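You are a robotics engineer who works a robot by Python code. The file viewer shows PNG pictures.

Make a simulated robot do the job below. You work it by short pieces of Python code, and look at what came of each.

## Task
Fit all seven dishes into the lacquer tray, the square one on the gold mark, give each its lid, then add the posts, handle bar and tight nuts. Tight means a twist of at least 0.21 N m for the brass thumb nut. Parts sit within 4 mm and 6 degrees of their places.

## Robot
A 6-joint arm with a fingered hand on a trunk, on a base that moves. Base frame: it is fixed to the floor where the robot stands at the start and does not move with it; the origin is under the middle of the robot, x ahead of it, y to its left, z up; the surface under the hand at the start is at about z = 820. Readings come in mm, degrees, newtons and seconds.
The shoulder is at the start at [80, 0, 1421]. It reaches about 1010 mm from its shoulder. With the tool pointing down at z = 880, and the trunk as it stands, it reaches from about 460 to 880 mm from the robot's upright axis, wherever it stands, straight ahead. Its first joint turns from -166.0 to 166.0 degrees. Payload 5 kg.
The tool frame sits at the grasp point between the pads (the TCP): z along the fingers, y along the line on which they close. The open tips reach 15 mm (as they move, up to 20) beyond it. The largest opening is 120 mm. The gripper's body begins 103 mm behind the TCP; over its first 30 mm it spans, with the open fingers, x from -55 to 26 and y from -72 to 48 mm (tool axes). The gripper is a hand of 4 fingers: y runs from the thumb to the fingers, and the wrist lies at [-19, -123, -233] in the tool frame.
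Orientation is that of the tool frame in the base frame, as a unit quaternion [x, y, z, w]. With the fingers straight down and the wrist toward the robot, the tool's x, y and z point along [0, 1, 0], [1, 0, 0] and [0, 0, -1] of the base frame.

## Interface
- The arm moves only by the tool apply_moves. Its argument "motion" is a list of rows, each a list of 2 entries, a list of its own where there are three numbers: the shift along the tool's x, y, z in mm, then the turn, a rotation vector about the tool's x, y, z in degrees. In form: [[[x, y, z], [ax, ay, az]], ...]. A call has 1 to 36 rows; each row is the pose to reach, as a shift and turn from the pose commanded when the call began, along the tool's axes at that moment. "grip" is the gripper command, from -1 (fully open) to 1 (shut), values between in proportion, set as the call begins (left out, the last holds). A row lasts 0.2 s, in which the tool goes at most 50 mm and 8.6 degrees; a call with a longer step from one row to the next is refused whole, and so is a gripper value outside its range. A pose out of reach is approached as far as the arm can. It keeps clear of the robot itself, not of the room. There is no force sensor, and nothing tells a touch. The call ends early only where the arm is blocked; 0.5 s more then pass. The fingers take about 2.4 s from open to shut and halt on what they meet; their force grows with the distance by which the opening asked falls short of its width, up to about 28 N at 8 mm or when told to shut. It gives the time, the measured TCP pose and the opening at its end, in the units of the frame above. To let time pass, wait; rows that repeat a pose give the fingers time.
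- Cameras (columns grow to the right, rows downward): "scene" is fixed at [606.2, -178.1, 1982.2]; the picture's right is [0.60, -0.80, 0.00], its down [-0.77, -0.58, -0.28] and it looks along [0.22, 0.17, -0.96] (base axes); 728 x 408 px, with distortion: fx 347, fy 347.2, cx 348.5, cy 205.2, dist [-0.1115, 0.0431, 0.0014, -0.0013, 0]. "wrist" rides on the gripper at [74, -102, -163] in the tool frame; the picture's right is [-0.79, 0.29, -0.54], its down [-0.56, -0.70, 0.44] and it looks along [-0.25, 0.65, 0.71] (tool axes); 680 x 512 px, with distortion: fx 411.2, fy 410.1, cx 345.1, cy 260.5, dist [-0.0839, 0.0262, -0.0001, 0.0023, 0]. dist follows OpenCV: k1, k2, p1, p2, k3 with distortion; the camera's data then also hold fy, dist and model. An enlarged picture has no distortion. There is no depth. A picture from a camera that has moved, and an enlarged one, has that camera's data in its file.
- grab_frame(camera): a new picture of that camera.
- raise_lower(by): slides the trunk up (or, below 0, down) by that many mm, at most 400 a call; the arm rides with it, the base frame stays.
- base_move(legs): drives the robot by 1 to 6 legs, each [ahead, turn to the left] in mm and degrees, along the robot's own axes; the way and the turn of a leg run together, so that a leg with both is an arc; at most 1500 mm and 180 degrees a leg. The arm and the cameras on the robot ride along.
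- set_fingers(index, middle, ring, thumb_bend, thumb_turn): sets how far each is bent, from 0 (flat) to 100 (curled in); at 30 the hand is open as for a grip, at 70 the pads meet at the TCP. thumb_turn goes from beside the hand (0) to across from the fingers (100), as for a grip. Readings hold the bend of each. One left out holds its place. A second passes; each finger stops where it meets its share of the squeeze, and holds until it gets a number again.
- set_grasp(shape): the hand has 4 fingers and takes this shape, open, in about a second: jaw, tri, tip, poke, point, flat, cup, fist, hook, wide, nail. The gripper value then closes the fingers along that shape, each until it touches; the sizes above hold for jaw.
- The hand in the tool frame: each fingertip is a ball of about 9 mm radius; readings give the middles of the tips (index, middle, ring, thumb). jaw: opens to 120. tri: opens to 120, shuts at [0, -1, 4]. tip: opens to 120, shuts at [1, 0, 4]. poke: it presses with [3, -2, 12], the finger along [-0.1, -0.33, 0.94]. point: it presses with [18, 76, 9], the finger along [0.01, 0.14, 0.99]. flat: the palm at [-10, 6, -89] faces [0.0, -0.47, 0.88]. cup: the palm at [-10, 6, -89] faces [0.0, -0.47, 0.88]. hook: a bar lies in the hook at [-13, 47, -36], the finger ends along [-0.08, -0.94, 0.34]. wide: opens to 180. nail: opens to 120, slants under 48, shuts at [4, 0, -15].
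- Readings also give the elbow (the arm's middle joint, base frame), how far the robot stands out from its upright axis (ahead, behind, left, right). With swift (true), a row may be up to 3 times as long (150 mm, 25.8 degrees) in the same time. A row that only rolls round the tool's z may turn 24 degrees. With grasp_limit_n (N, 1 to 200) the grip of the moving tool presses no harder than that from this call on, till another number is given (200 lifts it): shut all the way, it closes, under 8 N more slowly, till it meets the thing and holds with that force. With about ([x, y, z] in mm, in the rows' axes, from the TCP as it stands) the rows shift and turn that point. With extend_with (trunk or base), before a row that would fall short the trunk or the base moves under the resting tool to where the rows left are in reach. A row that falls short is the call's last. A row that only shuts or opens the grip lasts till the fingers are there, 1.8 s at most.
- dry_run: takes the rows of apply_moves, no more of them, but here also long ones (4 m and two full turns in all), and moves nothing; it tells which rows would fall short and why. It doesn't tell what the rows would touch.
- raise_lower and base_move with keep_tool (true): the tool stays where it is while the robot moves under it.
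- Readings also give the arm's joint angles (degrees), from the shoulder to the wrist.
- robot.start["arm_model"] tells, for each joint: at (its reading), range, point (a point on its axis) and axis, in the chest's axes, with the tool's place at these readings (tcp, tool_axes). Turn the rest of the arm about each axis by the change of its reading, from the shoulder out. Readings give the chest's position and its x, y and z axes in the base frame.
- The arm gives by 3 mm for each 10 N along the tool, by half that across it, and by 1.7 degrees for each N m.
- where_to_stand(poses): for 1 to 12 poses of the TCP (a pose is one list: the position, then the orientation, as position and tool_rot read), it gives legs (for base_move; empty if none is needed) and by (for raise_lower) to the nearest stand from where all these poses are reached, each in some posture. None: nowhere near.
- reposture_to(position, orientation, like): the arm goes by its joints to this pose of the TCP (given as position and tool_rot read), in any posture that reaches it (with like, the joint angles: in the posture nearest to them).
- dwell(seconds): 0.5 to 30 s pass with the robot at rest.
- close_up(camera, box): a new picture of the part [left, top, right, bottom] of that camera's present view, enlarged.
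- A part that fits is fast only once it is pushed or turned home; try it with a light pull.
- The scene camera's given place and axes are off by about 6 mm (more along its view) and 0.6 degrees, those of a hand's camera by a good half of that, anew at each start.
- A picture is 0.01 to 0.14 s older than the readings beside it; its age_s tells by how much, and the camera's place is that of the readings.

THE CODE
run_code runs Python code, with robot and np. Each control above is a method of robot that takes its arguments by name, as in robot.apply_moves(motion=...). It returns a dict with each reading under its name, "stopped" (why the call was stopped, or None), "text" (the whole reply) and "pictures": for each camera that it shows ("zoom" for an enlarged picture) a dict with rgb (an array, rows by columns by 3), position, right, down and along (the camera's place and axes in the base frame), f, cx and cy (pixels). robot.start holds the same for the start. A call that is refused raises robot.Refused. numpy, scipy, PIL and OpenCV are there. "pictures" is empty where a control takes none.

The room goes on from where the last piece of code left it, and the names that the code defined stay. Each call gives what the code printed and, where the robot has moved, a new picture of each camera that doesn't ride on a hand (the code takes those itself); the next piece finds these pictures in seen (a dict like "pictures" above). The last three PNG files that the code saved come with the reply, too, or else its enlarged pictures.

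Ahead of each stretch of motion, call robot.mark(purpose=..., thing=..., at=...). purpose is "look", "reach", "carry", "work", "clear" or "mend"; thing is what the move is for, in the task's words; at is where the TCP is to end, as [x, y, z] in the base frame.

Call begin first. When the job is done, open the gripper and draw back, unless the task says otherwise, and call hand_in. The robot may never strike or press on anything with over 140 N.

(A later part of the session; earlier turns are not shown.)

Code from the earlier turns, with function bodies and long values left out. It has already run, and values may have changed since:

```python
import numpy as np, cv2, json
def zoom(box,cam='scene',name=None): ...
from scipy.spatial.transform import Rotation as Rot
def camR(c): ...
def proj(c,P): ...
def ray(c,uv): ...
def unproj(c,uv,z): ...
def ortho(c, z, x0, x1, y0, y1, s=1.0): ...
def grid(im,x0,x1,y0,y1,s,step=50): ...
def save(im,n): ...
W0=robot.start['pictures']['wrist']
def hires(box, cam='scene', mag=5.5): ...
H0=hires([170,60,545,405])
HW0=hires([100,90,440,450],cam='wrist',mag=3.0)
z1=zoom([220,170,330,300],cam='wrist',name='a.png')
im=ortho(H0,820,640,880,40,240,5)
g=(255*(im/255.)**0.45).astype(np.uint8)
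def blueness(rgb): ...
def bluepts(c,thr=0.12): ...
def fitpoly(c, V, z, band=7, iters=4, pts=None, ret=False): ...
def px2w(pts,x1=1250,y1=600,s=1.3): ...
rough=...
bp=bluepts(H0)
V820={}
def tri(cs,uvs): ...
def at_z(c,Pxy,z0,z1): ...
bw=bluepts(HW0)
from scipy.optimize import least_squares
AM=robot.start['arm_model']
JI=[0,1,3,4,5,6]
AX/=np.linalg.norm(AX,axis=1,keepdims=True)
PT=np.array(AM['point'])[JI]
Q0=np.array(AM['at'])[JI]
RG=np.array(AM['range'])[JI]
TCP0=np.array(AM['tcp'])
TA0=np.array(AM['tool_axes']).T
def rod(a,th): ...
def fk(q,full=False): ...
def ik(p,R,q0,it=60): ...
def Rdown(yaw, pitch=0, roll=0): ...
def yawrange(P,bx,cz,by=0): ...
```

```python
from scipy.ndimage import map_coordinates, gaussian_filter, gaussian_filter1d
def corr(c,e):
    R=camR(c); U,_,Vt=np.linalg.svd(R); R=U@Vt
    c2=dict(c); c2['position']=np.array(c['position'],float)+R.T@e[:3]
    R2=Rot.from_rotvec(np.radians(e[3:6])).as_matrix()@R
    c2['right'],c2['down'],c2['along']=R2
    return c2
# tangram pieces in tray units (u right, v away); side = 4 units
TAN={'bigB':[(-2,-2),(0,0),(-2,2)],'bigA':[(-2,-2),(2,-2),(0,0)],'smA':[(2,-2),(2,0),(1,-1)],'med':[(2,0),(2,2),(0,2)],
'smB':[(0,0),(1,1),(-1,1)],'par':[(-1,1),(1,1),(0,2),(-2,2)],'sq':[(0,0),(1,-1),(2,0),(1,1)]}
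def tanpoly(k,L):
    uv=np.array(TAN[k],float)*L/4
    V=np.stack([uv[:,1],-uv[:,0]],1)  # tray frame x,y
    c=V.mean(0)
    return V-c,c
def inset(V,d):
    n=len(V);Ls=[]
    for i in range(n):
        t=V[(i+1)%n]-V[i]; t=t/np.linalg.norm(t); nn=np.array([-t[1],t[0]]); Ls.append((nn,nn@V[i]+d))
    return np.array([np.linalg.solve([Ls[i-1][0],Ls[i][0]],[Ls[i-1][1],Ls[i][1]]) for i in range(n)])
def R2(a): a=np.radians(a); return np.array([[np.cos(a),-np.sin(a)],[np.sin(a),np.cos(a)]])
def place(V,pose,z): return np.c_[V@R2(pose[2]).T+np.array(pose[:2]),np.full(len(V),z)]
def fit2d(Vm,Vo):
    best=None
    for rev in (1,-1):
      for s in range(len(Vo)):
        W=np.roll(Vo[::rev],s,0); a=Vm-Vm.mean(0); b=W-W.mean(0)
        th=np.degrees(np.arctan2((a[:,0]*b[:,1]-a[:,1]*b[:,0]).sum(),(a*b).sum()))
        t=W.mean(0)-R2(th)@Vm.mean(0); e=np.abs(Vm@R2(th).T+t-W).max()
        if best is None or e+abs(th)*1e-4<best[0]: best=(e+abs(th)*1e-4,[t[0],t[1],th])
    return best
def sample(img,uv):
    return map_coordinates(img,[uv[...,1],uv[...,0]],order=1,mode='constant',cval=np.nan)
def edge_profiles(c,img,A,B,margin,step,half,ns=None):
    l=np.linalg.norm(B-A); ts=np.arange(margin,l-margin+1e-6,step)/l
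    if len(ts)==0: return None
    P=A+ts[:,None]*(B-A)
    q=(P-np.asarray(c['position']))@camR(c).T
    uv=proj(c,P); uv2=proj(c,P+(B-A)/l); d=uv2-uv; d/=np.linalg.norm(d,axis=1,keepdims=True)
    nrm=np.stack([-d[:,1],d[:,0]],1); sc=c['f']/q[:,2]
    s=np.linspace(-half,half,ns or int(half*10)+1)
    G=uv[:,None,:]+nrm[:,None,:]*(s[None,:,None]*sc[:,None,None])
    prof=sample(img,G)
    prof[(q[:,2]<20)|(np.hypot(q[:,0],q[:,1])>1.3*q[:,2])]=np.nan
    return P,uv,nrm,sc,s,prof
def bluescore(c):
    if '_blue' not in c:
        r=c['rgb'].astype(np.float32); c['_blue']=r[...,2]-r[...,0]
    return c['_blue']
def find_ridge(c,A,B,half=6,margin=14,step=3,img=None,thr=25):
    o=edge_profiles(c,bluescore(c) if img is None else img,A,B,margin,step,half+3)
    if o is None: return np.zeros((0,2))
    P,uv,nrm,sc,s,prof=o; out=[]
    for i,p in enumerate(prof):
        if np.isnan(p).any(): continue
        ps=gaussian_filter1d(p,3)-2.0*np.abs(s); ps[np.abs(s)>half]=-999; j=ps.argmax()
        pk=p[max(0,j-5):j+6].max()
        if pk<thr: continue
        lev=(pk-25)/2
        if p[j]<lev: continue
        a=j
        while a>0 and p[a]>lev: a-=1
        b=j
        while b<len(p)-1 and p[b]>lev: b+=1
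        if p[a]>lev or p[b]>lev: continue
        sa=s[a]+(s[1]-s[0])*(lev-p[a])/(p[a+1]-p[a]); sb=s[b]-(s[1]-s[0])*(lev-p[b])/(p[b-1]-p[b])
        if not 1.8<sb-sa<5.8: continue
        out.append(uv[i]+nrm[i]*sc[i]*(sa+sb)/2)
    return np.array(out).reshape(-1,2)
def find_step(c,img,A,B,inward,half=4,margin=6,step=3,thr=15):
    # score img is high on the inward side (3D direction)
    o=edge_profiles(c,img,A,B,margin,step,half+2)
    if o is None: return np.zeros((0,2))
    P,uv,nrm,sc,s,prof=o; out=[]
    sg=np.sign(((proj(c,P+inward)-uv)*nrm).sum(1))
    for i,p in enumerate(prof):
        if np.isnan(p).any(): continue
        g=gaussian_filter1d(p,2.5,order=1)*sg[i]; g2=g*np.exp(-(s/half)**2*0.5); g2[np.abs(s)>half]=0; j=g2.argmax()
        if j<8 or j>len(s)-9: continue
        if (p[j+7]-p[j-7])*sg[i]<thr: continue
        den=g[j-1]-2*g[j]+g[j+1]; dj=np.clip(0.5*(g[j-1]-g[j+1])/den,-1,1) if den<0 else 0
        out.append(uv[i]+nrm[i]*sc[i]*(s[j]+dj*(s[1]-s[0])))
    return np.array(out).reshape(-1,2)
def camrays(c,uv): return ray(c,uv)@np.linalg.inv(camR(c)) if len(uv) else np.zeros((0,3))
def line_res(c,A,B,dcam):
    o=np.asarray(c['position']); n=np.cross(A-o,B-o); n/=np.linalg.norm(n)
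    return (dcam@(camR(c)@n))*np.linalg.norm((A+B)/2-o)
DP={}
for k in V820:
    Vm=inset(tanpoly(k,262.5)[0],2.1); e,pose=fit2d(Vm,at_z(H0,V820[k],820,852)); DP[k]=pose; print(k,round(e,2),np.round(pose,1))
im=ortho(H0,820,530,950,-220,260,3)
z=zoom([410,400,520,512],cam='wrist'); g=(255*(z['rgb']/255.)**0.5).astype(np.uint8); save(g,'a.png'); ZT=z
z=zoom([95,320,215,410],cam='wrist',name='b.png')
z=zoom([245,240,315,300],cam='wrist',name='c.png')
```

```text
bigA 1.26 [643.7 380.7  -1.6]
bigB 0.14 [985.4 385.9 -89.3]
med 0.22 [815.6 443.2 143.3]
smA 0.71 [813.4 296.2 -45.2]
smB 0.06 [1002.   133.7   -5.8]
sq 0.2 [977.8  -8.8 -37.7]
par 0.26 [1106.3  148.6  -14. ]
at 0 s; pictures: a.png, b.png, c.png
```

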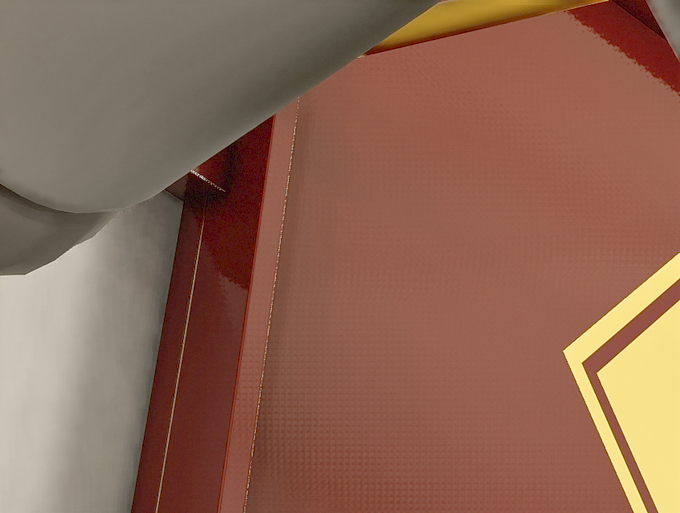

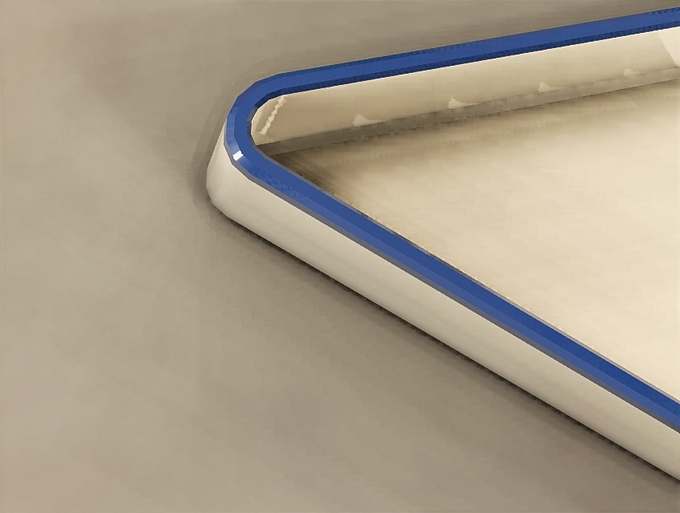

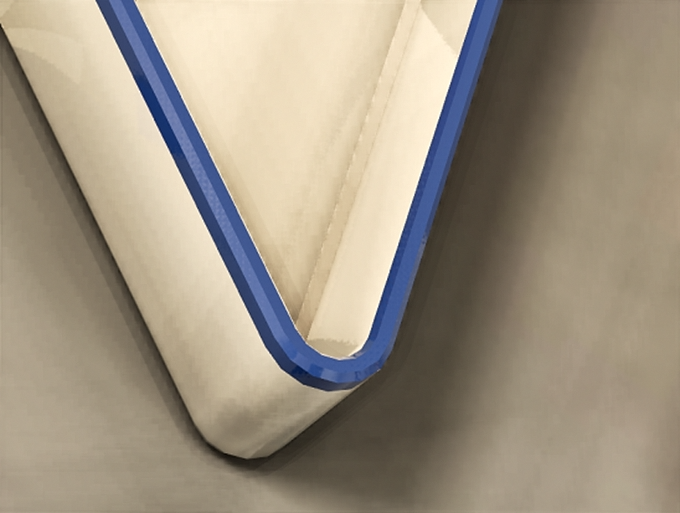

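```python
def goldscore(c):
    if '_gold' not in c:
        r=c['rgb'].astype(np.float32); c['_gold']=r[...,1]
    return c['_gold']
def yellowscore(c):
    if '_yel' not in c:
        r=c['rgb'].astype(np.float32); c['_yel']=r[...,0]-r[...,2]
    return c['_yel']
def redscore(c):
    if '_red' not in c:
        r=c['rgb'].astype(np.float32); c['_red']=-r[...,1]
    return c['_red']
PAR={'es':np.zeros(6),'ew':np.zeros(6),'Ld':np.array([262.5,2.1]),'zr':np.array([852.]),'mark':np.array([698.,-65.,-1.7,85.4,827.]),'tray':np.array([699.,0.,-1.7,284.,848.])}
for k in DP: PAR[k+'0']=np.array(DP[k])
def poly_of(name,P):
    if name=='mark':
        m=P['mark']; h=m[3]/2**.5; return place(np.array([[h,0],[0,h],[-h,0],[0,-h]]),m,m[4])
    if name=='tray':
        m=P['tray']; h=m[3]/2; return place(np.array([[h,-h],[h,h],[-h,h],[-h,-h]]),m,m[4])
    k=name[:-1]
    return place(inset(tanpoly(k,P['Ld'][0])[0],P['Ld'][1]),P[name],P['zr'][0]+(P['zfl'][0] if name[-1]!='0' else 0))
def vcam(v,P):
    e=P['es'] if v['kind']=='scene' else P['ew']
    if v['id'] in P: e=e+P[v['id']]
    return corr(v['c'],e)
def detect(v,names,P,half=4):
    c=vcam(v,P); obs=[]
    for n in names:
        V=poly_of(n,P); cen=V.mean(0)
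        for i in range(len(V)):
            A,B=V[i],V[(i+1)%len(V)]; t=(B-A)/np.linalg.norm(B-A); inw=np.array([-t[1],t[0],0])
            if n=='mark': uv=find_step(c,goldscore(v['c']),A,B,inw,half=min(half,2.5) if half<5 else half,thr=60)
            elif n=='tray':
                if (np.asarray(c['position'])-A)@inw<15: continue
                uv=find_step(c,redscore(v['c']),A,B,inw,half=half,thr=35,step=4)
            else: bluescore(v['c']); c['_blue']=v['c']['_blue']; uv=find_ridge(c,A,B,half=half)
            if len(uv)>=4: obs.append((n,i,camrays(c,uv),uv))
    v['obs']=obs; return obs
def solve(views,free,P,priors=(),verbose=True):
    keys=list(free); sz=[len(P[k]) for k in keys]
    def unpack(x):
        Q=dict(P); o=0
        for k,s in zip(keys,sz): Q[k]=x[o:o+s]; o+=s
        return Q
    def res(x,split=False):
        Q=unpack(x); out=[]; polys={}; lab=[]
        for v in views:
            c=vcam(v,Q)
            for n,i,d,uv in v['obs']:
                if n not in polys: polys[n]=poly_of(n,Q)
                V=polys[n]; r=line_res(c,V[i],V[(i+1)%len(V)],d)
                if split: lab.append((v['id'],n,i,r))
                r=r/0.25; r=np.sign(r)*np.sqrt(2*np.log1p(r*r/2))
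                out.append(r*min(1,(6/len(r))**.5))
        if split: return lab
        for f in priors: out.append(np.atleast_1d(f(Q)))
        return np.concatenate(out)
    x0=np.concatenate([P[k] for k in keys])
    s=least_squares(res,x0,x_scale='jac',diff_step=None,max_nfev=60)
    Q=unpack(s.x); sd=np.sqrt(np.diag(np.linalg.pinv(s.jac.T@s.jac))); SD=unpack(sd)
    if verbose:
        for k in keys: print(k,np.round(Q[k],2),'+-',np.round(SD[k],2))
        for v in views: print(v['id'],' '.join(f"{n}{i}:{np.median(r):.2f}/{len(r)}" for vid,n,i,r in res(s.x,True) if vid==v['id']))
    return Q
VS=dict(id='vS0',kind='scene',c=H0); VW=dict(id='vW0',kind='wrist',c=HW0)
ZT2=zoom([500,435,600,512],cam='wrist'); VW2=dict(id='vW0b',kind='wrist',c=ZT2)
print(unproj(ZT2,[[340,256]],827))
names=[k+'0' for k in DP]
detect(VS,names+['mark','tray'],PAR)
PAR=solve([VS],['es','Ld','mark','tray']+names,PAR,[lambda Q:Q['es']/np.array([.01,.01,.01,.6,.6,.001]),lambda Q:(Q['mark'][4]-827)/.1,lambda Q:(Q['tray'][4]-848)/.1])
```

```text
[[731.15095419 -75.38189137 827.        ]]
es [ 0.    0.    0.    0.07 -0.01  0.  ] +- [0.01 0.01 0.01 0.14 0.12 0.  ]
Ld [262.51   2.19] +- [0.75 0.1 ]
mark [696.94 -66.64  -1.79  85.59 827.  ] +- [2.73 2.57 0.14 0.11 0.1 ]
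tray [ 6.9918e+02 -4.1000e-01 -1.7400e+00  2.8497e+02  8.4800e+02] +- [2.75 2.63 0.04 0.24 0.1 ]
bigA0 [643.01 379.99  -2.02] +- [2.8  3.07 0.1 ]
bigB0 [984.11 384.53 -89.27] +- [3.16 3.28 0.07]
med0 [814.42 441.91 143.29] +- [2.97 3.32 0.13]
smA0 [811.94 295.16 -45.  ] +- [2.87 3.01 0.2 ]
smB0 [1000.8   132.56   -5.86] +- [3.07 2.84 0.19]
sq0 [976.51  -9.86 -37.65] +- [2.97 2.68 0.17]
par0 [1104.96  147.47  -13.95] +- [3.29 2.93 0.08]
vS0 bigA00:-0.03/60 bigA01:0.00/51 bigA02:-0.01/24 bigB00:0.00/51 bigB01:0.01/51 bigB02:0.00/75 med00:0.05/33 med01:0.05/33 med02:0.13/50 smA00:-0.02/32 smA01:-0.03/20 smA02:-0.00/20 smB00:0.03/20 smB01:0.02/32 smB02:0.02/20 sq00:0.01/21 sq01:0.01/21 sq02:0.02/21 sq03:-0.01/21 par00:-0.01/33 par01:0.01/20 par02:-0.02/33 par03:0.01/20 mark0:0.04/25 mark1:-0.02/25 mark2:0.03/25 mark3:-0.02/25 tray0:0.03/9 tray1:-0.01/50 tray2:0.01/69
at 0 s; pictures: 042_zoom.png
```

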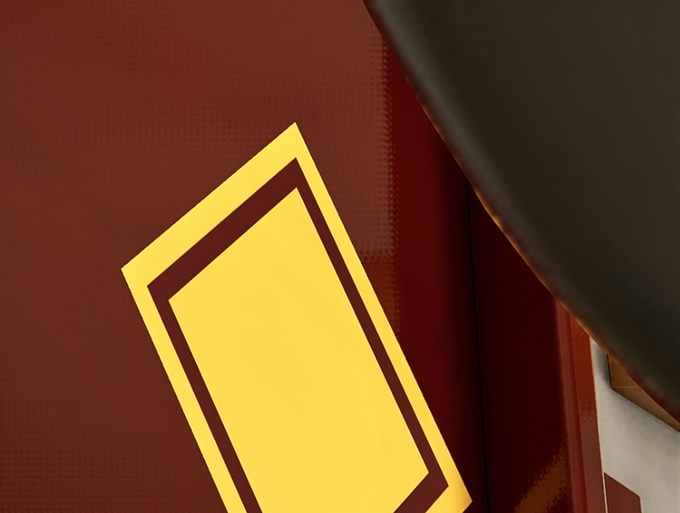

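```python
def overlay(v,P,names,extra=(),sc=1):
    c=vcam(v,P); im=v['c']['rgb'].copy()
    if sc!=1: im=cv2.resize(im,None,fx=sc,fy=sc,interpolation=cv2.INTER_CUBIC)
    def pl(V,col,closed=True):
        V=np.array(V,float); V=np.r_[V,V[:1]] if closed else V
        Pp=np.concatenate([np.linspace(V[i],V[i+1],12) for i in range(len(V)-1)])
        q=(Pp-c['position'])@camR(c).T
        if (q[:,2]<20).any(): return
        uv=(proj(c,Pp)+.5)*sc-.5
        if np.abs(uv).max()<1e5: cv2.polylines(im,[(uv*16).astype(np.int32)],False,col,1,cv2.LINE_AA,4)
    for n in names: pl(poly_of(n,P),(0,255,0))
    for V in extra: pl(V,(255,0,255))
    for n,i,d,uv in v.get('obs',[]):
        for p in uv: cv2.circle(im,tuple(((p+.5)*sc-.5).round().astype(int).tolist()),1,(255,255,0),-1)
    return im
# initial wrist offset from vertex matches
pp=[];uu=[]
for k in ['bigA','med']:
    V0=poly_of(k+'0',PAR); V=fitpoly(HW0,V0[:,:2],852,band=12,pts=bw)
    pp+=list(V0); uu+=list(proj(HW0,np.c_[V,np.full(3,852)]))
pp=np.array(pp);uu=np.array(uu)
mk=poly_of('mark',PAR)
muv=np.array([[295,122],[121,269],[472,501]]); mk3=mk[[0,1,3]]
s=least_squares(lambda e:np.r_[(proj(corr(HW0,e),pp)-uu).ravel(),(proj(corr(ZT2,e),mk3)-muv).ravel()/3,e[:3]/10,e[3:]/1],np.zeros(6))
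print(s.x.round(2),s.fun.round(1))
PAR['ew']=s.x
VW3=dict(id='vW0c',kind='wrist',c=ZT)
pri=[lambda Q:Q['es']/np.array([4,4,6,.4,.4,.4]),lambda Q:Q['ew']/np.array([2,2,3,.25,.25,.25])]
for it in range(2):
    detect(VW,['bigA0','bigB0','med0','smA0'],PAR); detect(VW2,['mark','tray'],PAR,half=3)
    PAR=solve([VS,VW,VW2],['es','ew','Ld','zr','mark','tray']+names,PAR,pri,verbose=it==1)
save(overlay(VW,PAR,names),'a.png'); save(overlay(VW2,PAR,['mark','tray']),'b.png'); save(overlay(VW3,PAR,['mark','tray']),'c.png')
```

```text
[ 5.82 -0.42 -9.9  -0.43  0.09 -0.6 ] [-2.2  1.3  0.4 -1.6  1.3 -0.6  0.5  0.5  0.4  1.3  1.4 -1.4 -0.6 -0.3
 -2.  -0.1  1.   1.1  0.6 -0.  -1.  -0.4  0.1 -0.6]
es [ 3.5   2.3   8.39 -0.02  0.02  0.13] +- [3.39 2.75 4.81 0.09 0.1  0.18]
ew [-0.2  -0.75 -2.62 -0.11 -0.11 -0.12] +- [1.99 1.86 2.64 0.11 0.11 0.14]
Ld [263.45   2.23] +- [1.56 0.08]
zr [841.44] +- [3.5]
mark [700.13 -68.59  -1.65  85.24 822.2 ] +- [2.73 3.17 0.23 0.49 3.6 ]
tray [702.17  -2.67  -1.6  283.94 843.88] +- [2.64 2.91 0.19 1.62 3.56]
bigA0 [645.6  379.39  -1.97] +- [2.31 2.   0.2 ]
bigB0 [987.44 385.01 -89.12] +- [3.46 2.56 0.2 ]
med0 [817.12 442.07 143.42] +- [2.81 2.27 0.21]
smA0 [815.02 294.87 -44.81] +- [2.76 2.25 0.24]
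smB0 [1004.72  132.41   -5.74] +- [3.57 2.9  0.27]
sq0 [980.67 -10.41 -37.52] +- [3.57 3.3  0.25]
par0 [1109.15  147.66  -13.84] +- [4.06 3.09 0.2 ]
vS0 bigA00:0.00/60 bigA01:-0.11/51 bigA02:-0.08/24 bigB00:-0.03/51 bigB01:0.00/51 bigB02:0.00/75 med00:0.07/33 med01:-0.04/33 med02:0.16/50 smA00:0.00/32 smA01:-0.05/20 smA02:0.02/20 smB00:0.04/20 smB01:0.03/32 smB02:0.02/20 sq00:-0.02/21 sq01:0.00/21 sq02:-0.01/21 sq03:-0.02/21 par00:-0.01/33 par01:0.01/20 par02:-0.01/33 par03:0.01/20 mark0:0.11/25 mark1:0.01/25 mark2:0.05/25 mark3:0.02/25 tray0:0.03/9 tray1:0.00/50 tray2:0.01/69
vW0 bigA00:-0.14/54 bigA01:-0.01/30 bigA02:-0.03/51 bigB00:0.24/50 bigB01:0.11/24 bigB02:0.32/67 med00:-0.01/33 med01:0.13/33 med02:0.00/49 smA00:-0.00/23 smA01:0.02/6 smA02:-0.03/20
vW0b mark0:-0.05/25 mark1:-0.08/15 mark3:-0.12/25 tray3:-0.02/8
at 0 s; pictures: a.png, b.png, c.png
```

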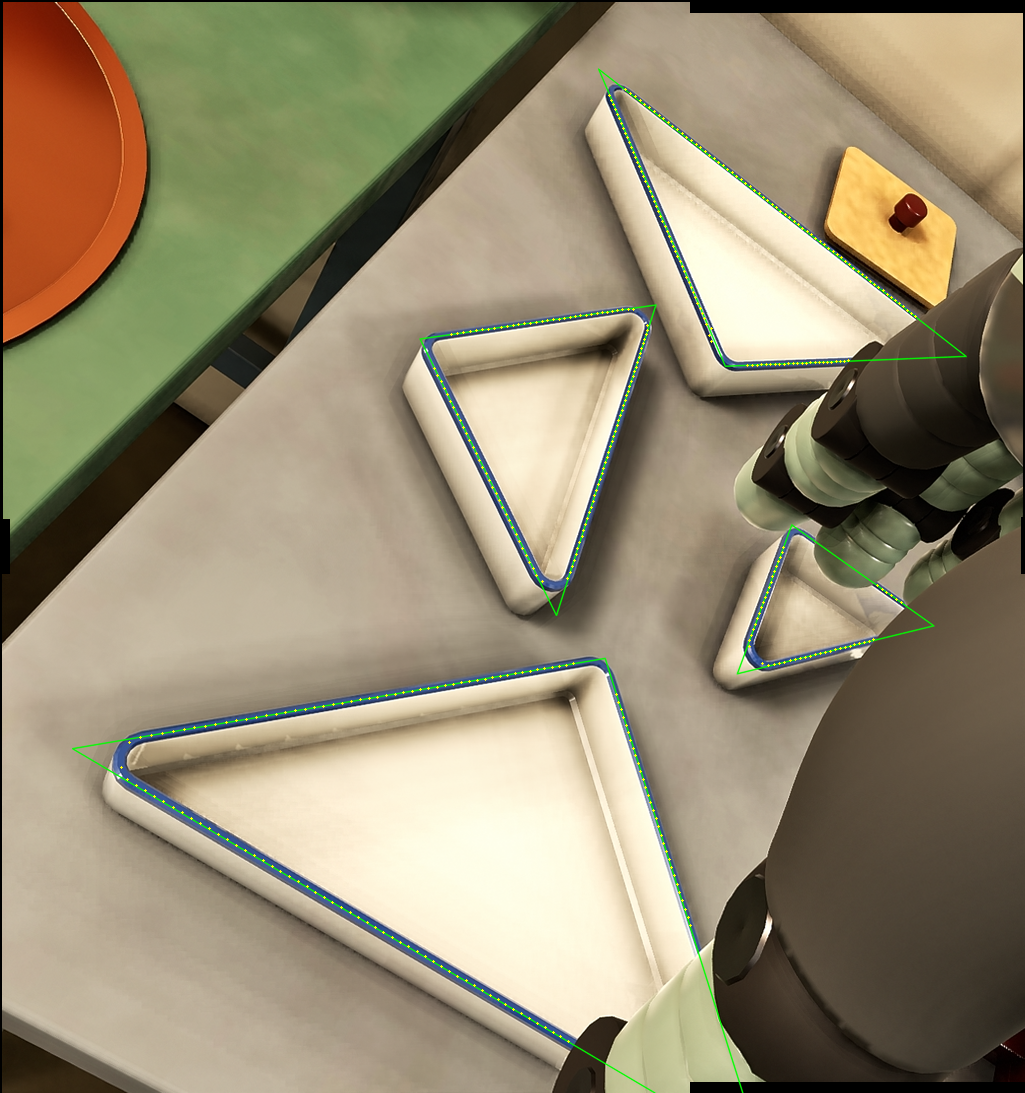

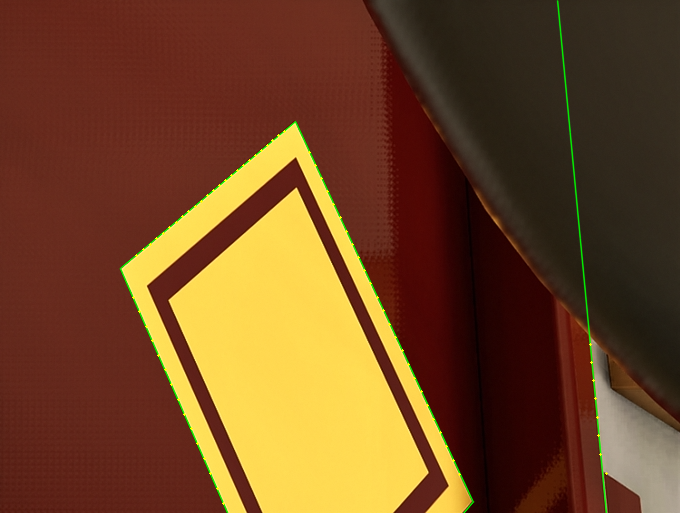

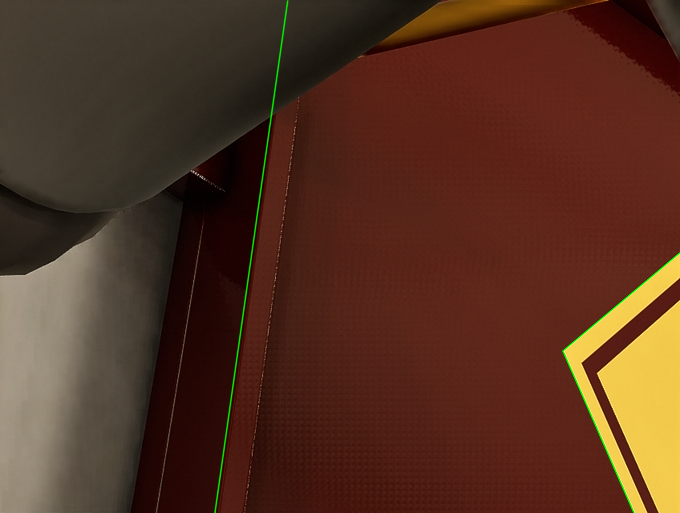

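```python
def facet(c,A,B,z0,z1,s=8,gam=1):
    A=np.array(A[:2],float);B=np.array(B[:2],float); l=np.linalg.norm(B-A)
    T=(np.arange(int(l*s))+.5)/s/l; Zs=z1-(np.arange(int((z1-z0)*s))+.5)/s
    P=np.concatenate([np.broadcast_to(A+T[:,None]*(B-A),(len(Zs),len(T),2)),np.broadcast_to(Zs[:,None,None],(len(Zs),len(T),1))],2)
    uv=proj(c,P.reshape(-1,3)).astype(np.float32).reshape(len(Zs),len(T),2)
    im=cv2.remap(c['rgb'],uv[...,0],uv[...,1],cv2.INTER_CUBIC)
    im=(255*(im/255.)**gam).astype(np.uint8)
    for z in range(int(np.ceil(z0/5))*5,int(z1)+1,5):
        r=int((z1-z)*s); cv2.line(im,(0,r),(14,r),(0,255,255),1); cv2.putText(im,str(z),(16,r+4),0,0.4,(0,255,255),1)
    return im
T=poly_of('tray',PAR)
a=facet(vcam(VW3,PAR),T[2]+(T[1]-T[2])*0.3,T[2]+(T[1]-T[2])*0.5,805,860,gam=0.5)
V=place(inset(tanpoly('med',PAR['Ld'][0])[0],PAR['Ld'][1]-1.6),PAR['med0'],0)
print(V)
VZ=dict(id='x',kind='wrist',c=z1)
b=facet(vcam(VZ,PAR),V[1]+(V[0]-V[1])*-0.05,V[1]+(V[0]-V[1])*1.05,805,860)
b2=facet(vcam(VZ,PAR),V[1]+(V[2]-V[1])*-0.05,V[1]+(V[2]-V[1])*1.05,805,860)
def hcat(*ims):
    h=max(i.shape[0] for i in ims); return np.concatenate([np.pad(i,((0,h-i.shape[0]),(0,6),(0,0))) for i in ims],1)
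def vcat(*ims):
    w=max(i.shape[1] for i in ims); return np.concatenate([np.pad(i,((0,6),(0,w-i.shape[1]),(0,0))) for i in ims],0)
save(vcat(hcat(a,b),b2),'a.png')
z=zoom([150,300,330,408],name='b.png')
```

```text
[[912.21084433 425.39650294   0.        ]
 [808.15665196 502.61573129   0.        ]
 [730.93742362 398.56153891   0.        ]]
at 0 s; pictures: a.png, b.png
```

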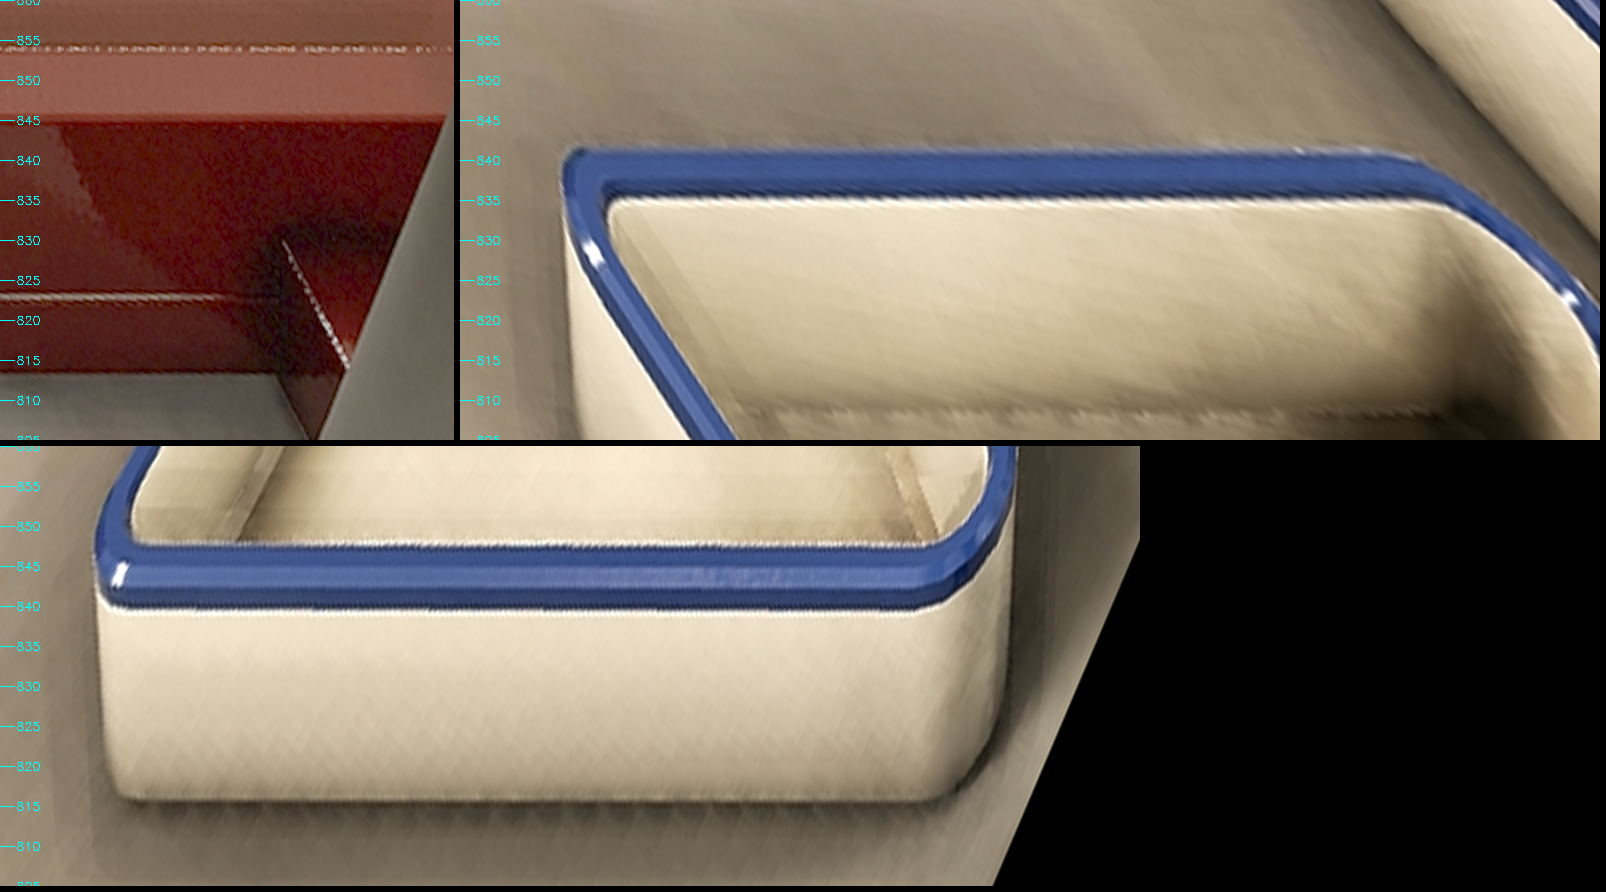

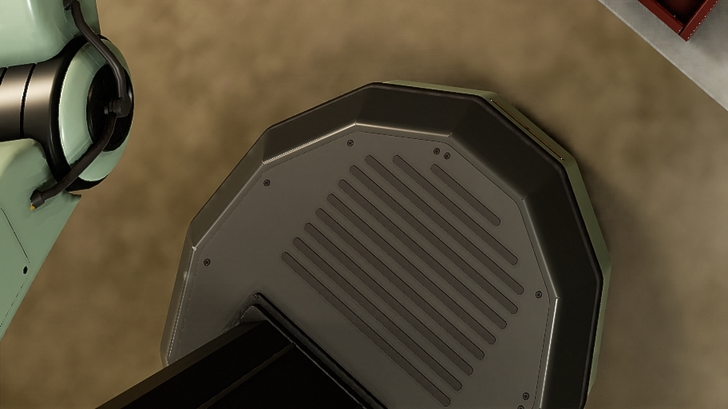

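```python
def toolpose(r): return np.array(r['position'],float),Rot.from_quat(r['tool_rot']).as_matrix()
def draw_balls(c,r,im=None,rad=9):
    im=c['rgb'].copy() if im is None else im
    p,R=toolpose(r)
    for t in r['fingertips']:
        X=p+R@np.array(t); d=X-c['position']; D=np.linalg.norm(d); d/=D
        a=np.cross(d,[0,0,1.]);a/=np.linalg.norm(a);b=np.cross(d,a); th=np.linspace(0,2*np.pi,40)
        uv=proj(c,X+rad*(np.outer(np.cos(th),a)+np.outer(np.sin(th),b)))
        cv2.polylines(im,[(uv*16).astype(np.int32)],True,(255,0,255),1,cv2.LINE_AA,4)
    return im
st=robot.start
za=zoom([330,200,460,300],cam='wrist'); zb=zoom([235,415,365,512],cam='wrist')
save(hcat(draw_balls(corr(za,PAR['ew']),st),draw_balls(corr(zb,PAR['ew']),st)),'a.png')
zc=zoom([120,140,225,205])
save(cv2.resize(draw_balls(corr(zc,PAR['es']),st),None,fx=2,fy=2),'b.png')
```

```text
at 0 s; pictures: a.png, b.png
```

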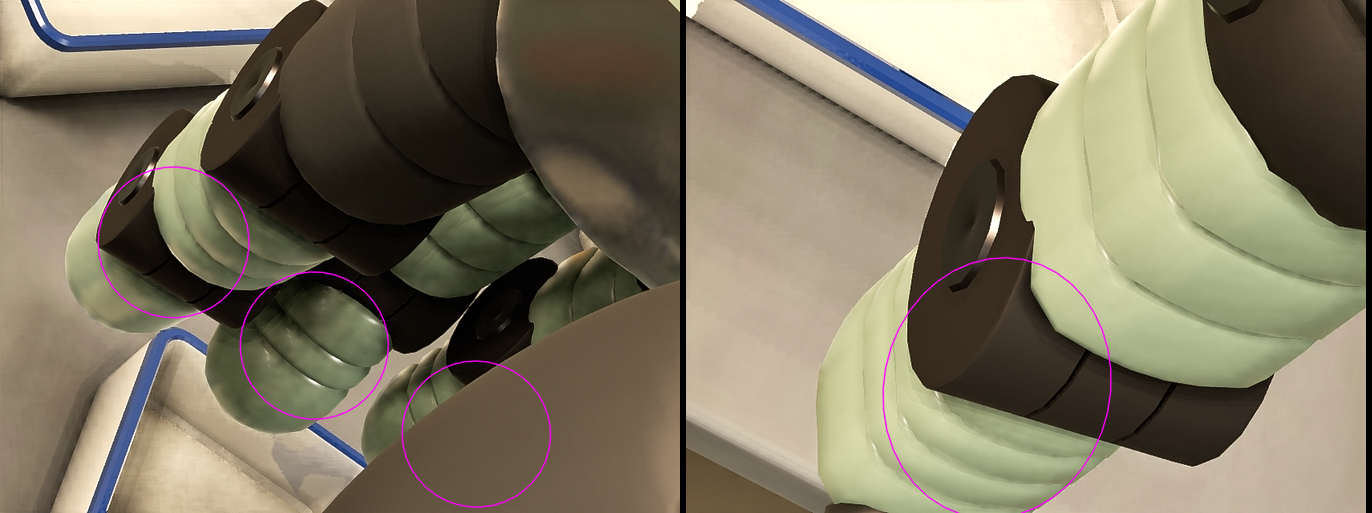

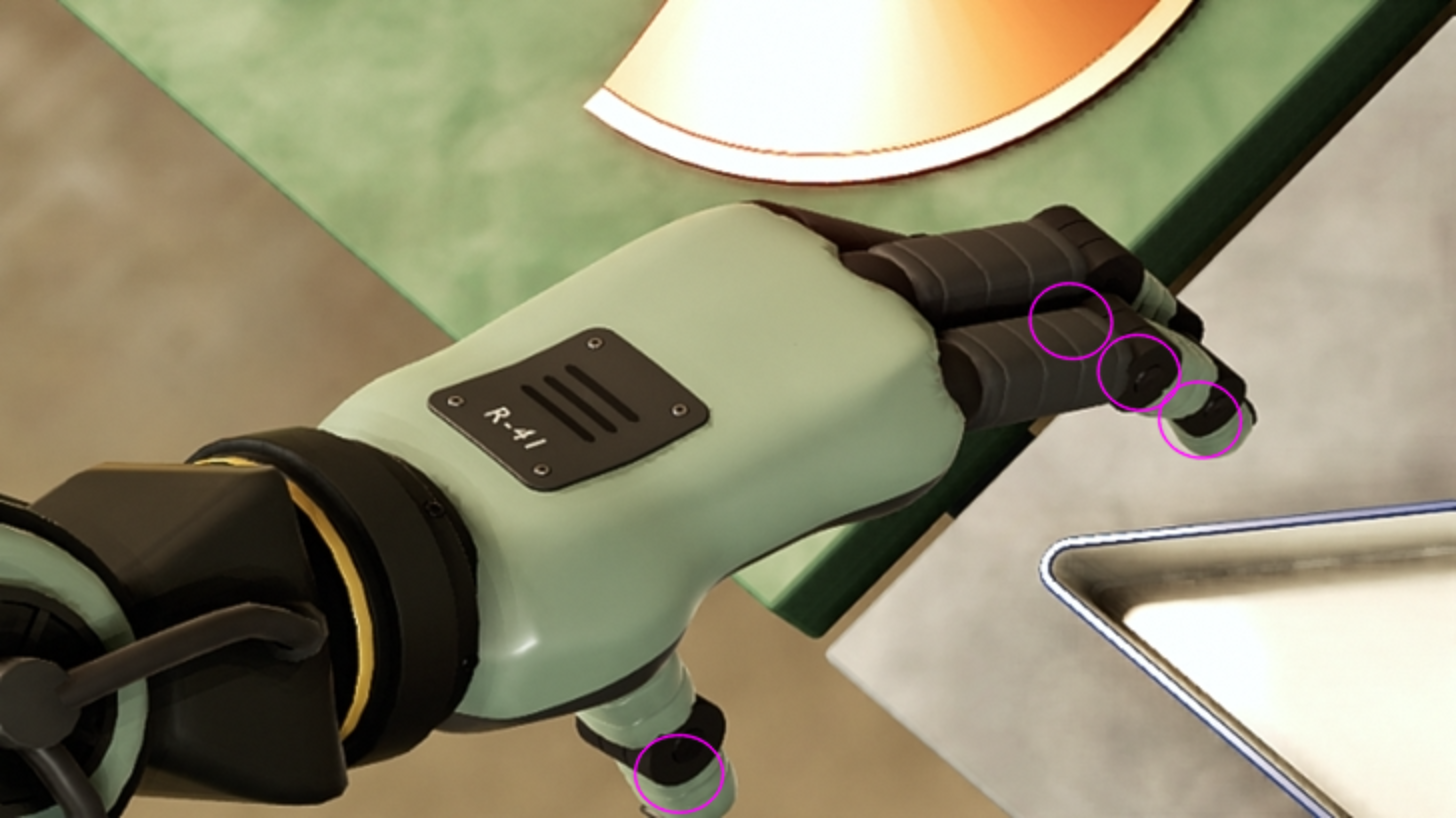

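```python
from scipy.spatial.transform import Slerp
ST={'r':robot.start}
p,R=toolpose(robot.start); CMD={'p':p.copy(),'R':R.copy()}
def rows_from(poses,p0=None,R0=None):
    p0=CMD['p'] if p0 is None else p0; R0=CMD['R'] if R0 is None else R0
    return [[(R0.T@(np.asarray(p)-p0)).round(3).tolist(),Rot.from_matrix(R0.T@R).as_rotvec(degrees=True).round(4).tolist()] for p,R in poses]
def dry(poses):
    r=robot.dry_run(motion=rows_from(poses)); return r['text']
for yaw in (0,-45,-90,45,90):
    out=[]
    for r in (460,420,380,340):
        t=dry([([600,0,1000],Rdown(yaw)),([r,0,850],Rdown(yaw))]); out.append((r,t[:230]))
    print(yaw); [print('   ',o) for o in out]
```

```text
0
    (460, 'every row is in reach\nfingertips at the last pose, as now bent (base frame): [[528.0, 7.0, 846.0], [529.0, -15.0, 845.0], [529.0, -37.0, 850.0], [391.0, -1.0, 848.0]]')
    (420, "would fall short: row 2 (row 2: the arm would meet the robot's body; short by 38.0 mm and 0.0 degrees; no clear posture reaches the last pose from here; it does with the base -100.0 mm ahead and 0.0 to the left; it does with the t")
    (380, "would fall short: row 2 (row 2: the arm would meet the robot's body; short by 78.0 mm and 0.0 degrees; no clear posture reaches the last pose from here; it does with the base -100.0 mm ahead and 0.0 to the left; it does with the t")
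    (340, "would fall short: row 2 (row 2: the arm would meet the robot's body; short by 114.0 mm and 0.0 degrees; no clear posture reaches the last pose from here; it does with the base 100.0 mm ahead and 0.0 to the left; it does with the t")
-45
    (460, 'every row is in reach\nfingertips at the last pose, as now bent (base frame): [[514.0, -43.0, 846.0], [499.0, -59.0, 845.0], [484.0, -75.0, 850.0], [412.0, 48.0, 848.0]]')
    (420, "would fall short: row 2 (row 2: the arm would meet the robot's body; short by 10.0 mm and 0.0 degrees; the last pose is in reach with the trunk moved by -50.0 mm; with extend_with the robot looks for a place from which the rows ar")
    (380, "would fall short: row 2 (row 2: the arm would meet the robot's body; short by 50.0 mm and 0.0 degrees; no clear posture reaches the last pose from here; it does with the base -100.0 mm ahead and 0.0 to the left; it does with the t")
    (340, "would fall short: row 2 (row 2: the arm would meet the robot's body; short by 89.0 mm and 0.0 degrees; no clear posture reaches the last pose from here; it does with the base -100.0 mm ahead and 0.0 to the left; it does with the t")
-90
    (460, 'would fall short: row 1, 2 (row 1: joint 5 at its end (1 is at the shoulder); short by 183.0 mm and 41.0 degrees; another posture of the arm reaches the last pose; with extend_with the robot looks for a place from which the rows a')
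    (420, 'would fall short: row 1, 2 (row 1: joint 5 at its end (1 is at the shoulder); short by 183.0 mm and 41.0 degrees; the last pose is in reach with the trunk moved by 50.0 mm; with extend_with the robot looks for a place from which t')
    (380, 'would fall short: row 1, 2 (row 1: joint 5 at its end (1 is at the shoulder); short by 183.0 mm and 41.0 degrees; the last pose is in reach with the trunk moved by 50.0 mm; with extend_with the robot looks for a place from which t')
    (340, 'would fall short: row 1, 2 (row 1: joint 5 at its end (1 is at the shoulder); short by 183.0 mm and 41.0 degrees; the last pose is in reach with the trunk moved by 50.0 mm; with extend_with the robot looks for a place from which t')
45
    (460, 'every row is in reach\nfingertips at the last pose, as now bent (base frame): [[503.0, 53.0, 846.0], [519.0, 38.0, 845.0], [535.0, 23.0, 850.0], [412.0, -50.0, 848.0]]')
    (420, 'every row is in reach\nfingertips at the last pose, as now bent (base frame): [[463.0, 53.0, 846.0], [479.0, 38.0, 845.0], [495.0, 23.0, 850.0], [372.0, -50.0, 848.0]]')
    (380, "would fall short: row 2 (row 2: the arm would meet the robot's body; short by 14.0 mm and 0.0 degrees; the last pose is in reach with the trunk moved by -50.0 mm; with extend_with the robot looks for a place from which the rows ar")
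    (340, "would fall short: row 2 (row 2: the arm would meet the robot's body; short by 54.0 mm and 0.0 degrees; no clear posture reaches the last pose from here; it does with the base -100.0 mm ahead and 0.0 to the left; it does with the t")
90
    (460, 'would fall short: row 1, 2 (row 1: joint 5 at its end (1 is at the shoulder); short by 50.0 mm and 11.0 degrees; another posture of the arm reaches the last pose; with extend_with the robot looks for a place from which the rows ar')
    (420, 'would fall short: row 1, 2 (row 1: joint 5 at its end (1 is at the shoulder); short by 50.0 mm and 11.0 degrees; the last pose is in reach with the trunk moved by 50.0 mm; with extend_with the robot looks for a place from which th')
    (380, 'would fall short: row 1, 2 (row 1: joint 5 at its end (1 is at the shoulder); short by 50.0 mm and 11.0 degrees; the last pose is in reach with the trunk moved by 50.0 mm; with extend_with the robot looks for a place from which th')
    (340, 'would fall short: row 1, 2 (row 1: joint 5 at its end (1 is at the shoulder); short by 50.0 mm and 11.0 degrees; the last pose is in reach with the trunk moved by 50.0 mm; with extend_with the robot looks for a place from which th')
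at 0 s; pictures: scene
```

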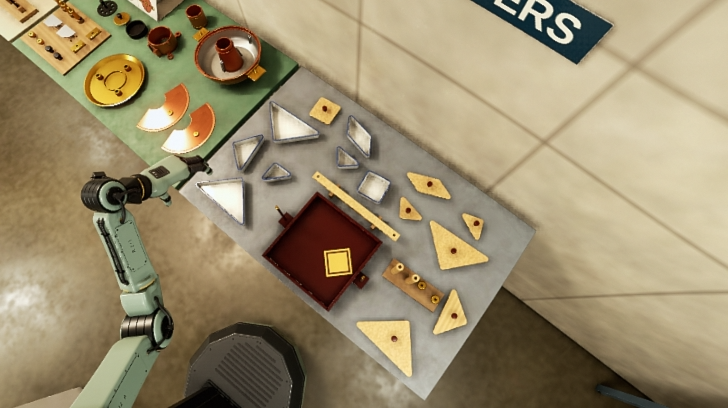

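```python
cs=vcam(VS,PAR)
def from_ortho0(x,y,z): # coordinates read in the uncorrected z=820 ortho -> corrected world point on plane z
    return unproj(cs,proj(H0,[x,y,820]),z)[0]
for nm,b,t in (('L',(707.0,169.5),(722.4,224.2)),('R',(697.0,-163.5),(710.3,-161.7))):
    B=from_ortho0(*b,830.5); d=ray(cs,proj(H0,[*t,820]))[0]; o=cs['position']
    tt=((B-o)[:2]@d[:2])/(d[:2]@d[:2]); print(nm,B.round(1),(o+tt*d).round(1))
print('edge',[from_ortho0(*px2w([q])[0],813).round(0) for q in [(68,908),(1481,951),(1508,63),(93,20)]])
zb_=zoom([150,300,330,408])
for zz in (0,150,250,350):
    print(zz,unproj(corr(zb_,PAR['es']),[[490,92],[572,160],[611,260],[385,82],[268,128],[190,243],[165,330]],zz)[:,:2].round(0).tolist())
z=zoom([0,330,240,512],cam='wrist',name='a.png')
```

```text
L [707.3 161.2 830.5] [706.9 161.3 985.6]
R [ 698.2 -166.3  830.5] [ 698.3 -166.6  975.3]
edge [array([553., 544., 813.]), array([ 522., -542.,  813.]), array([1205., -561.,  813.]), array([1235.,  526.,  813.])]
0 [[273.0, 88.0], [274.0, -78.0], [201.0, -214.0], [186.0, 229.0], [26.0, 328.0], [-164.0, 309.0], [-271.0, 255.0]]
150 [[299.0, 67.0], [300.0, -86.0], [232.0, -211.0], [218.0, 197.0], [70.0, 289.0], [-105.0, 272.0], [-204.0, 222.0]]
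250 [[316.0, 54.0], [316.0, -91.0], [253.0, -210.0], [239.0, 177.0], [100.0, 264.0], [-66.0, 247.0], [-159.0, 200.0]]
350 [[333.0, 40.0], [333.0, -96.0], [273.0, -208.0], [261.0, 156.0], [129.0, 238.0], [-27.0, 222.0], [-115.0, 178.0]]
at 0 s; pictures: a.png
```

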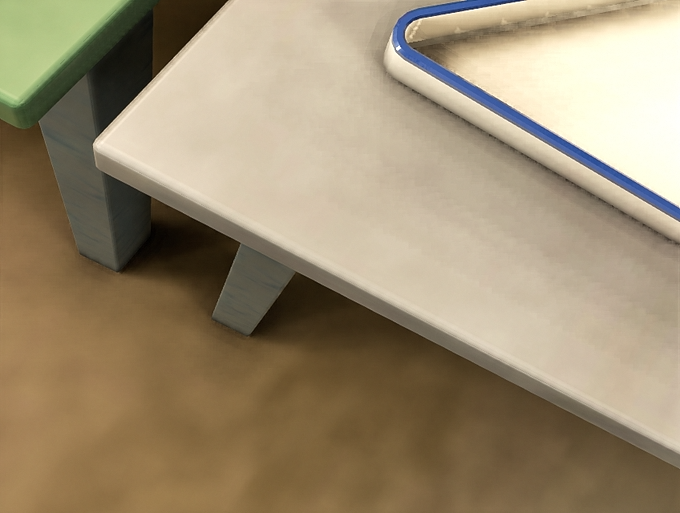

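```python
LOG=[]
def upd(r,sync=False):
    ST['r']=r; p,R=toolpose(r)
    if sync or r.get('stopped'): CMD['p']=p.copy(); CMD['R']=R.copy()
    e=p-CMD['p']; er=Rot.from_matrix(R@CMD['R'].T).as_rotvec(degrees=True)
    LOG.append((r['time_s'],p,R,CMD['p'].copy(),CMD['R'].copy(),r['joint angles']))
    print(f"t={r['time_s']} p={np.round(p,1)} yaw={yawof(R):.2f} err={e.round(1)} {er.round(2)} w={r['width']} chest={r['chest position']} q={r['joint angles']} stopped={r.get('stopped')}")
    return r
def yawof(R): return np.degrees(np.arctan2(R[1,1],R[0,1]))
def gval(w): return float(np.clip(1-w/60.,-1,1))
def plan(wps,v=210.,w=40.,acc=500.,blend=40.,vend=None,start=None):
    # wps: list of (p,R[,vmax of segment]); returns poses each 0.2 s
    p0,R0=start or (CMD['p'],CMD['R'])
    Ps=[np.array(p0,float)]+[np.array(x[0],float) for x in wps]; Rs=[R0]+[x[1] for x in wps]
    vs=[x[2] if len(x)>2 else v for x in wps]
    dp=[];dq=[];dv=[]
    k=v/w
    for i in range(len(wps)):
        ang=np.degrees(Rot.from_matrix(Rs[i].T@Rs[i+1]).magnitude())
        l=max(np.linalg.norm(Ps[i+1]-Ps[i]),ang*k,1e-3); n=max(2,int(np.ceil(l)))
        t=np.arange(n)/n
        dp.append(Ps[i]+t[:,None]*(Ps[i+1]-Ps[i])); dq.append(Slerp([0,1],Rot.from_matrix([Rs[i],Rs[i+1]]))(t).as_quat()); dv.append(np.full(n,vs[i]))
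    dp=np.concatenate(dp+[Ps[-1][None]]); dq=np.concatenate(dq+[Rot.from_matrix(Rs[-1]).as_quat()[None]]); dv=np.concatenate(dv+[[vs[-1]]])
    for i in range(1,len(dq)):
        if dq[i]@dq[i-1]<0: dq[i]*=-1
    X=np.c_[dp,dq]; n=len(X); Y=X.copy(); cs_=np.r_[np.zeros((1,7)),np.cumsum(X,0)]
    for i in range(n):
        h=int(min(blend,i*0.6,(n-1-i)*0.6)); Y[i]=(cs_[i+h+1]-cs_[i-h])/(2*h+1)
    rot=Rot.from_quat(Y[:,3:]); ds=np.maximum(np.linalg.norm(np.diff(Y[:,:3],axis=0),axis=1),np.degrees((rot[:-1].inv()*rot[1:]).magnitude())*k)+1e-6
    vv=dv.copy().astype(float); vv[0]=20; vv[-1]=min(vv[-1],vend or 20)
    for i in range(1,n): vv[i]=min(vv[i],np.sqrt(vv[i-1]**2+2*acc*ds[i-1]))
    for i in range(n-2,-1,-1): vv[i]=min(vv[i],np.sqrt(vv[i+1]**2+2*acc*ds[i]))
    T=np.r_[0,np.cumsum(ds/((vv[1:]+vv[:-1])/2))]; N=max(1,int(np.ceil(T[-1]/0.2)))
    ts=np.minimum(np.arange(1,N+1)*T[-1]/N,T[-1]); sl=Slerp(T,rot)
    return [(np.array([np.interp(t,T,Y[:,j]) for j in range(3)]),sl(t).as_matrix()) for t in ts]
RODS=[np.array([707.,161.3,986.]),np.array([698.3,-166.5,986.])]
def handpts(w=30):
    pts=[]
    def cap(a,b,r):
        a=np.array(a,float);b=np.array(b,float)
        for t in np.linspace(0,1,max(2,int(np.linalg.norm(b-a)/8))): pts.append([*(a+t*(b-a)),r])
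    h=w/2+9
    for x in (8,-14,-36):
        cap([x,h,6],[x,0.55*h+35,-50],11); cap([x,0.55*h+35,-50],[x,35,-100],13); cap([x+4,35,-100],[x,-50,-150],20); cap([x-3,35,-100],[x-3,-50,-150],20)
    cap([0,-h,5],[2,-0.55*h-28,-50],12); cap([2,-0.55*h-28,-50],[2,-50,-120],24)
    cap([-19,-60,-150],[-19,-123,-233],42); cap([-19,-123,-233],[-19,-123,-234],65)
    cap([74,-102,-168],[74,-103,-169],30); cap([74,-102,-175],[0,-100,-200],15)
    return np.array(pts)
def check(poses,held=None,w=30,rodr=4,chest=None,q=None,quiet=False):
    r=ST['r']; ch=np.array(r['chest position'] if chest is None else chest); q=np.array(r['joint angles'])[JI] if q is None else q
    Rc=np.array(r['chest axes']).T
    H=handpts(w)
    if held is not None: H=np.r_[H,held]
    worst=1e9;qs=[];emax=0;el=1e9
    for p,R in poses:
        q,e=ik(Rc.T@(p-ch),Rc.T@R,q); qs.append(q); emax=max(emax,e)
        Wp=p+H[:,:3]@R.T
        for rd in RODS:
            d=np.hypot(np.hypot(*(Wp[:,:2]-rd[:2]).T),np.maximum(Wp[:,2]-rd[2],0))-H[:,3]-rodr
            worst=min(worst,d.min())
        E=fk(q,True)[2][2]+ch; el=min(el,np.hypot(max(E[2]-815,0),max(530-E[0],0))-70)
    qs=np.array(qs)
    if not quiet: print(f"check n={len(poses)} ikerr={emax:.1f} rodclear={worst:.0f} elbowclear={el:.0f} qmin={qs.min(0).round(0)} qmax={qs.max(0).round(0)} dq={np.abs(np.diff(qs,axis=0)).max() if len(qs)>1 else 0:.0f}")
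    return emax,worst,qs
def execute(poses,grip=None,**kw):
    for i in range(0,len(poses),36):
        ch=poses[i:i+36]; a=dict(kw)
        if grip is not None and i==0: a['grip']=grip
        r=robot.apply_moves(motion=rows_from(ch),**a)
        CMD['p'],CMD['R']=ch[-1][0].copy(),ch[-1][1].copy()
        upd(r)
        if r.get('stopped'): print(r['text']); break
    return r
def go(wps,grip=None,held=None,minclear=8,hw=30,ex={},**kw):
    poses=plan(wps,**kw); e,cl,qs=check(poses,held,hw)
    assert e<1 and cl>minclear,'path check failed'
    t=robot.dry_run(motion=rows_from(poses[:36] if len(poses)<=36 else poses[::-1][::int(np.ceil(len(poses)/36))][::-1]))['text']
    assert t.startswith('every row'),t
    return execute(poses,grip,**ex)
def wallgrip(name,side,frac=None,thumb_in=True,P=None):
    # point on rim centre line at the foot of the centroid, and tool yaw
    V=poly_of(name,P or PAR)[:,:2]; A,B=V[side],V[(side+1)%len(V)]; t=(B-A)/np.linalg.norm(B-A); out=np.array([t[1],-t[0]])
    g=A+t*((V.mean(0)-A)@t) if frac is None else A+(B-A)*frac
    y=out if thumb_in else -out
    return g,np.degrees(np.arctan2(y[1],y[0]))
g,yw=wallgrip('bigA0',1); print(g,yw)
robot.mark(purpose='reach',thing='large triangular dish (near)',at=[float(g[0]),float(g[1]),838.])
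r=upd(robot.base_move(legs=[[150,0]]),sync=True); print(r['text'])
W1=robot.grab_frame(camera='wrist')['pictures']['wrist']
save(W1['rgb'],'a.png')
```

```text
[686.68104634 335.8367684 ] -46.97085490276917
t=1.8 p=[ 738.9  401.7 1049.9] yaw=0.00 err=[0. 0. 0.] [0. 0. 0.] w=119.7 chest=[147.4, 0.6, 1420.6] q=[-44.6, 33.2, 0.0, 95.5, -25.4, -99.5, 33.8] stopped=None
time_s: 1.8
position: [738.9, 401.7, 1049.9]
tool_rot: [0.707, 0.707, -0.001, -0.001]
width: 119.7
shape: jaw
bend: [30.0, 30.0, 30.0, 30.0, 97.0]
fingertips: [[8.3, 68.8, 4.3], [-13.9, 69.0, 4.6], [-36.6, 68.7, 0.2], [-0.2, -68.4, 2.1]]
joint angles: [-44.6, 33.2, 0.0, 95.5, -25.4, -99.5, 33.8]
elbow: [409.5, 180.8, 1103.1]
trunk travel left (down, up): [-700.0, 140.0]
robot x, y, heading: [146.6, 4.0, -0.2]
stands out: [684.0, 296.0, 493.0, 338.0]
chest position: [147.4, 0.6, 1420.6]
chest axes: [[1.0, -0.0001, -0.0014], [0.0001, 1.0, -0.0002], [0.0014, 0.0002, 1.0]]
at 2 s; pictures: scene, a.png
```

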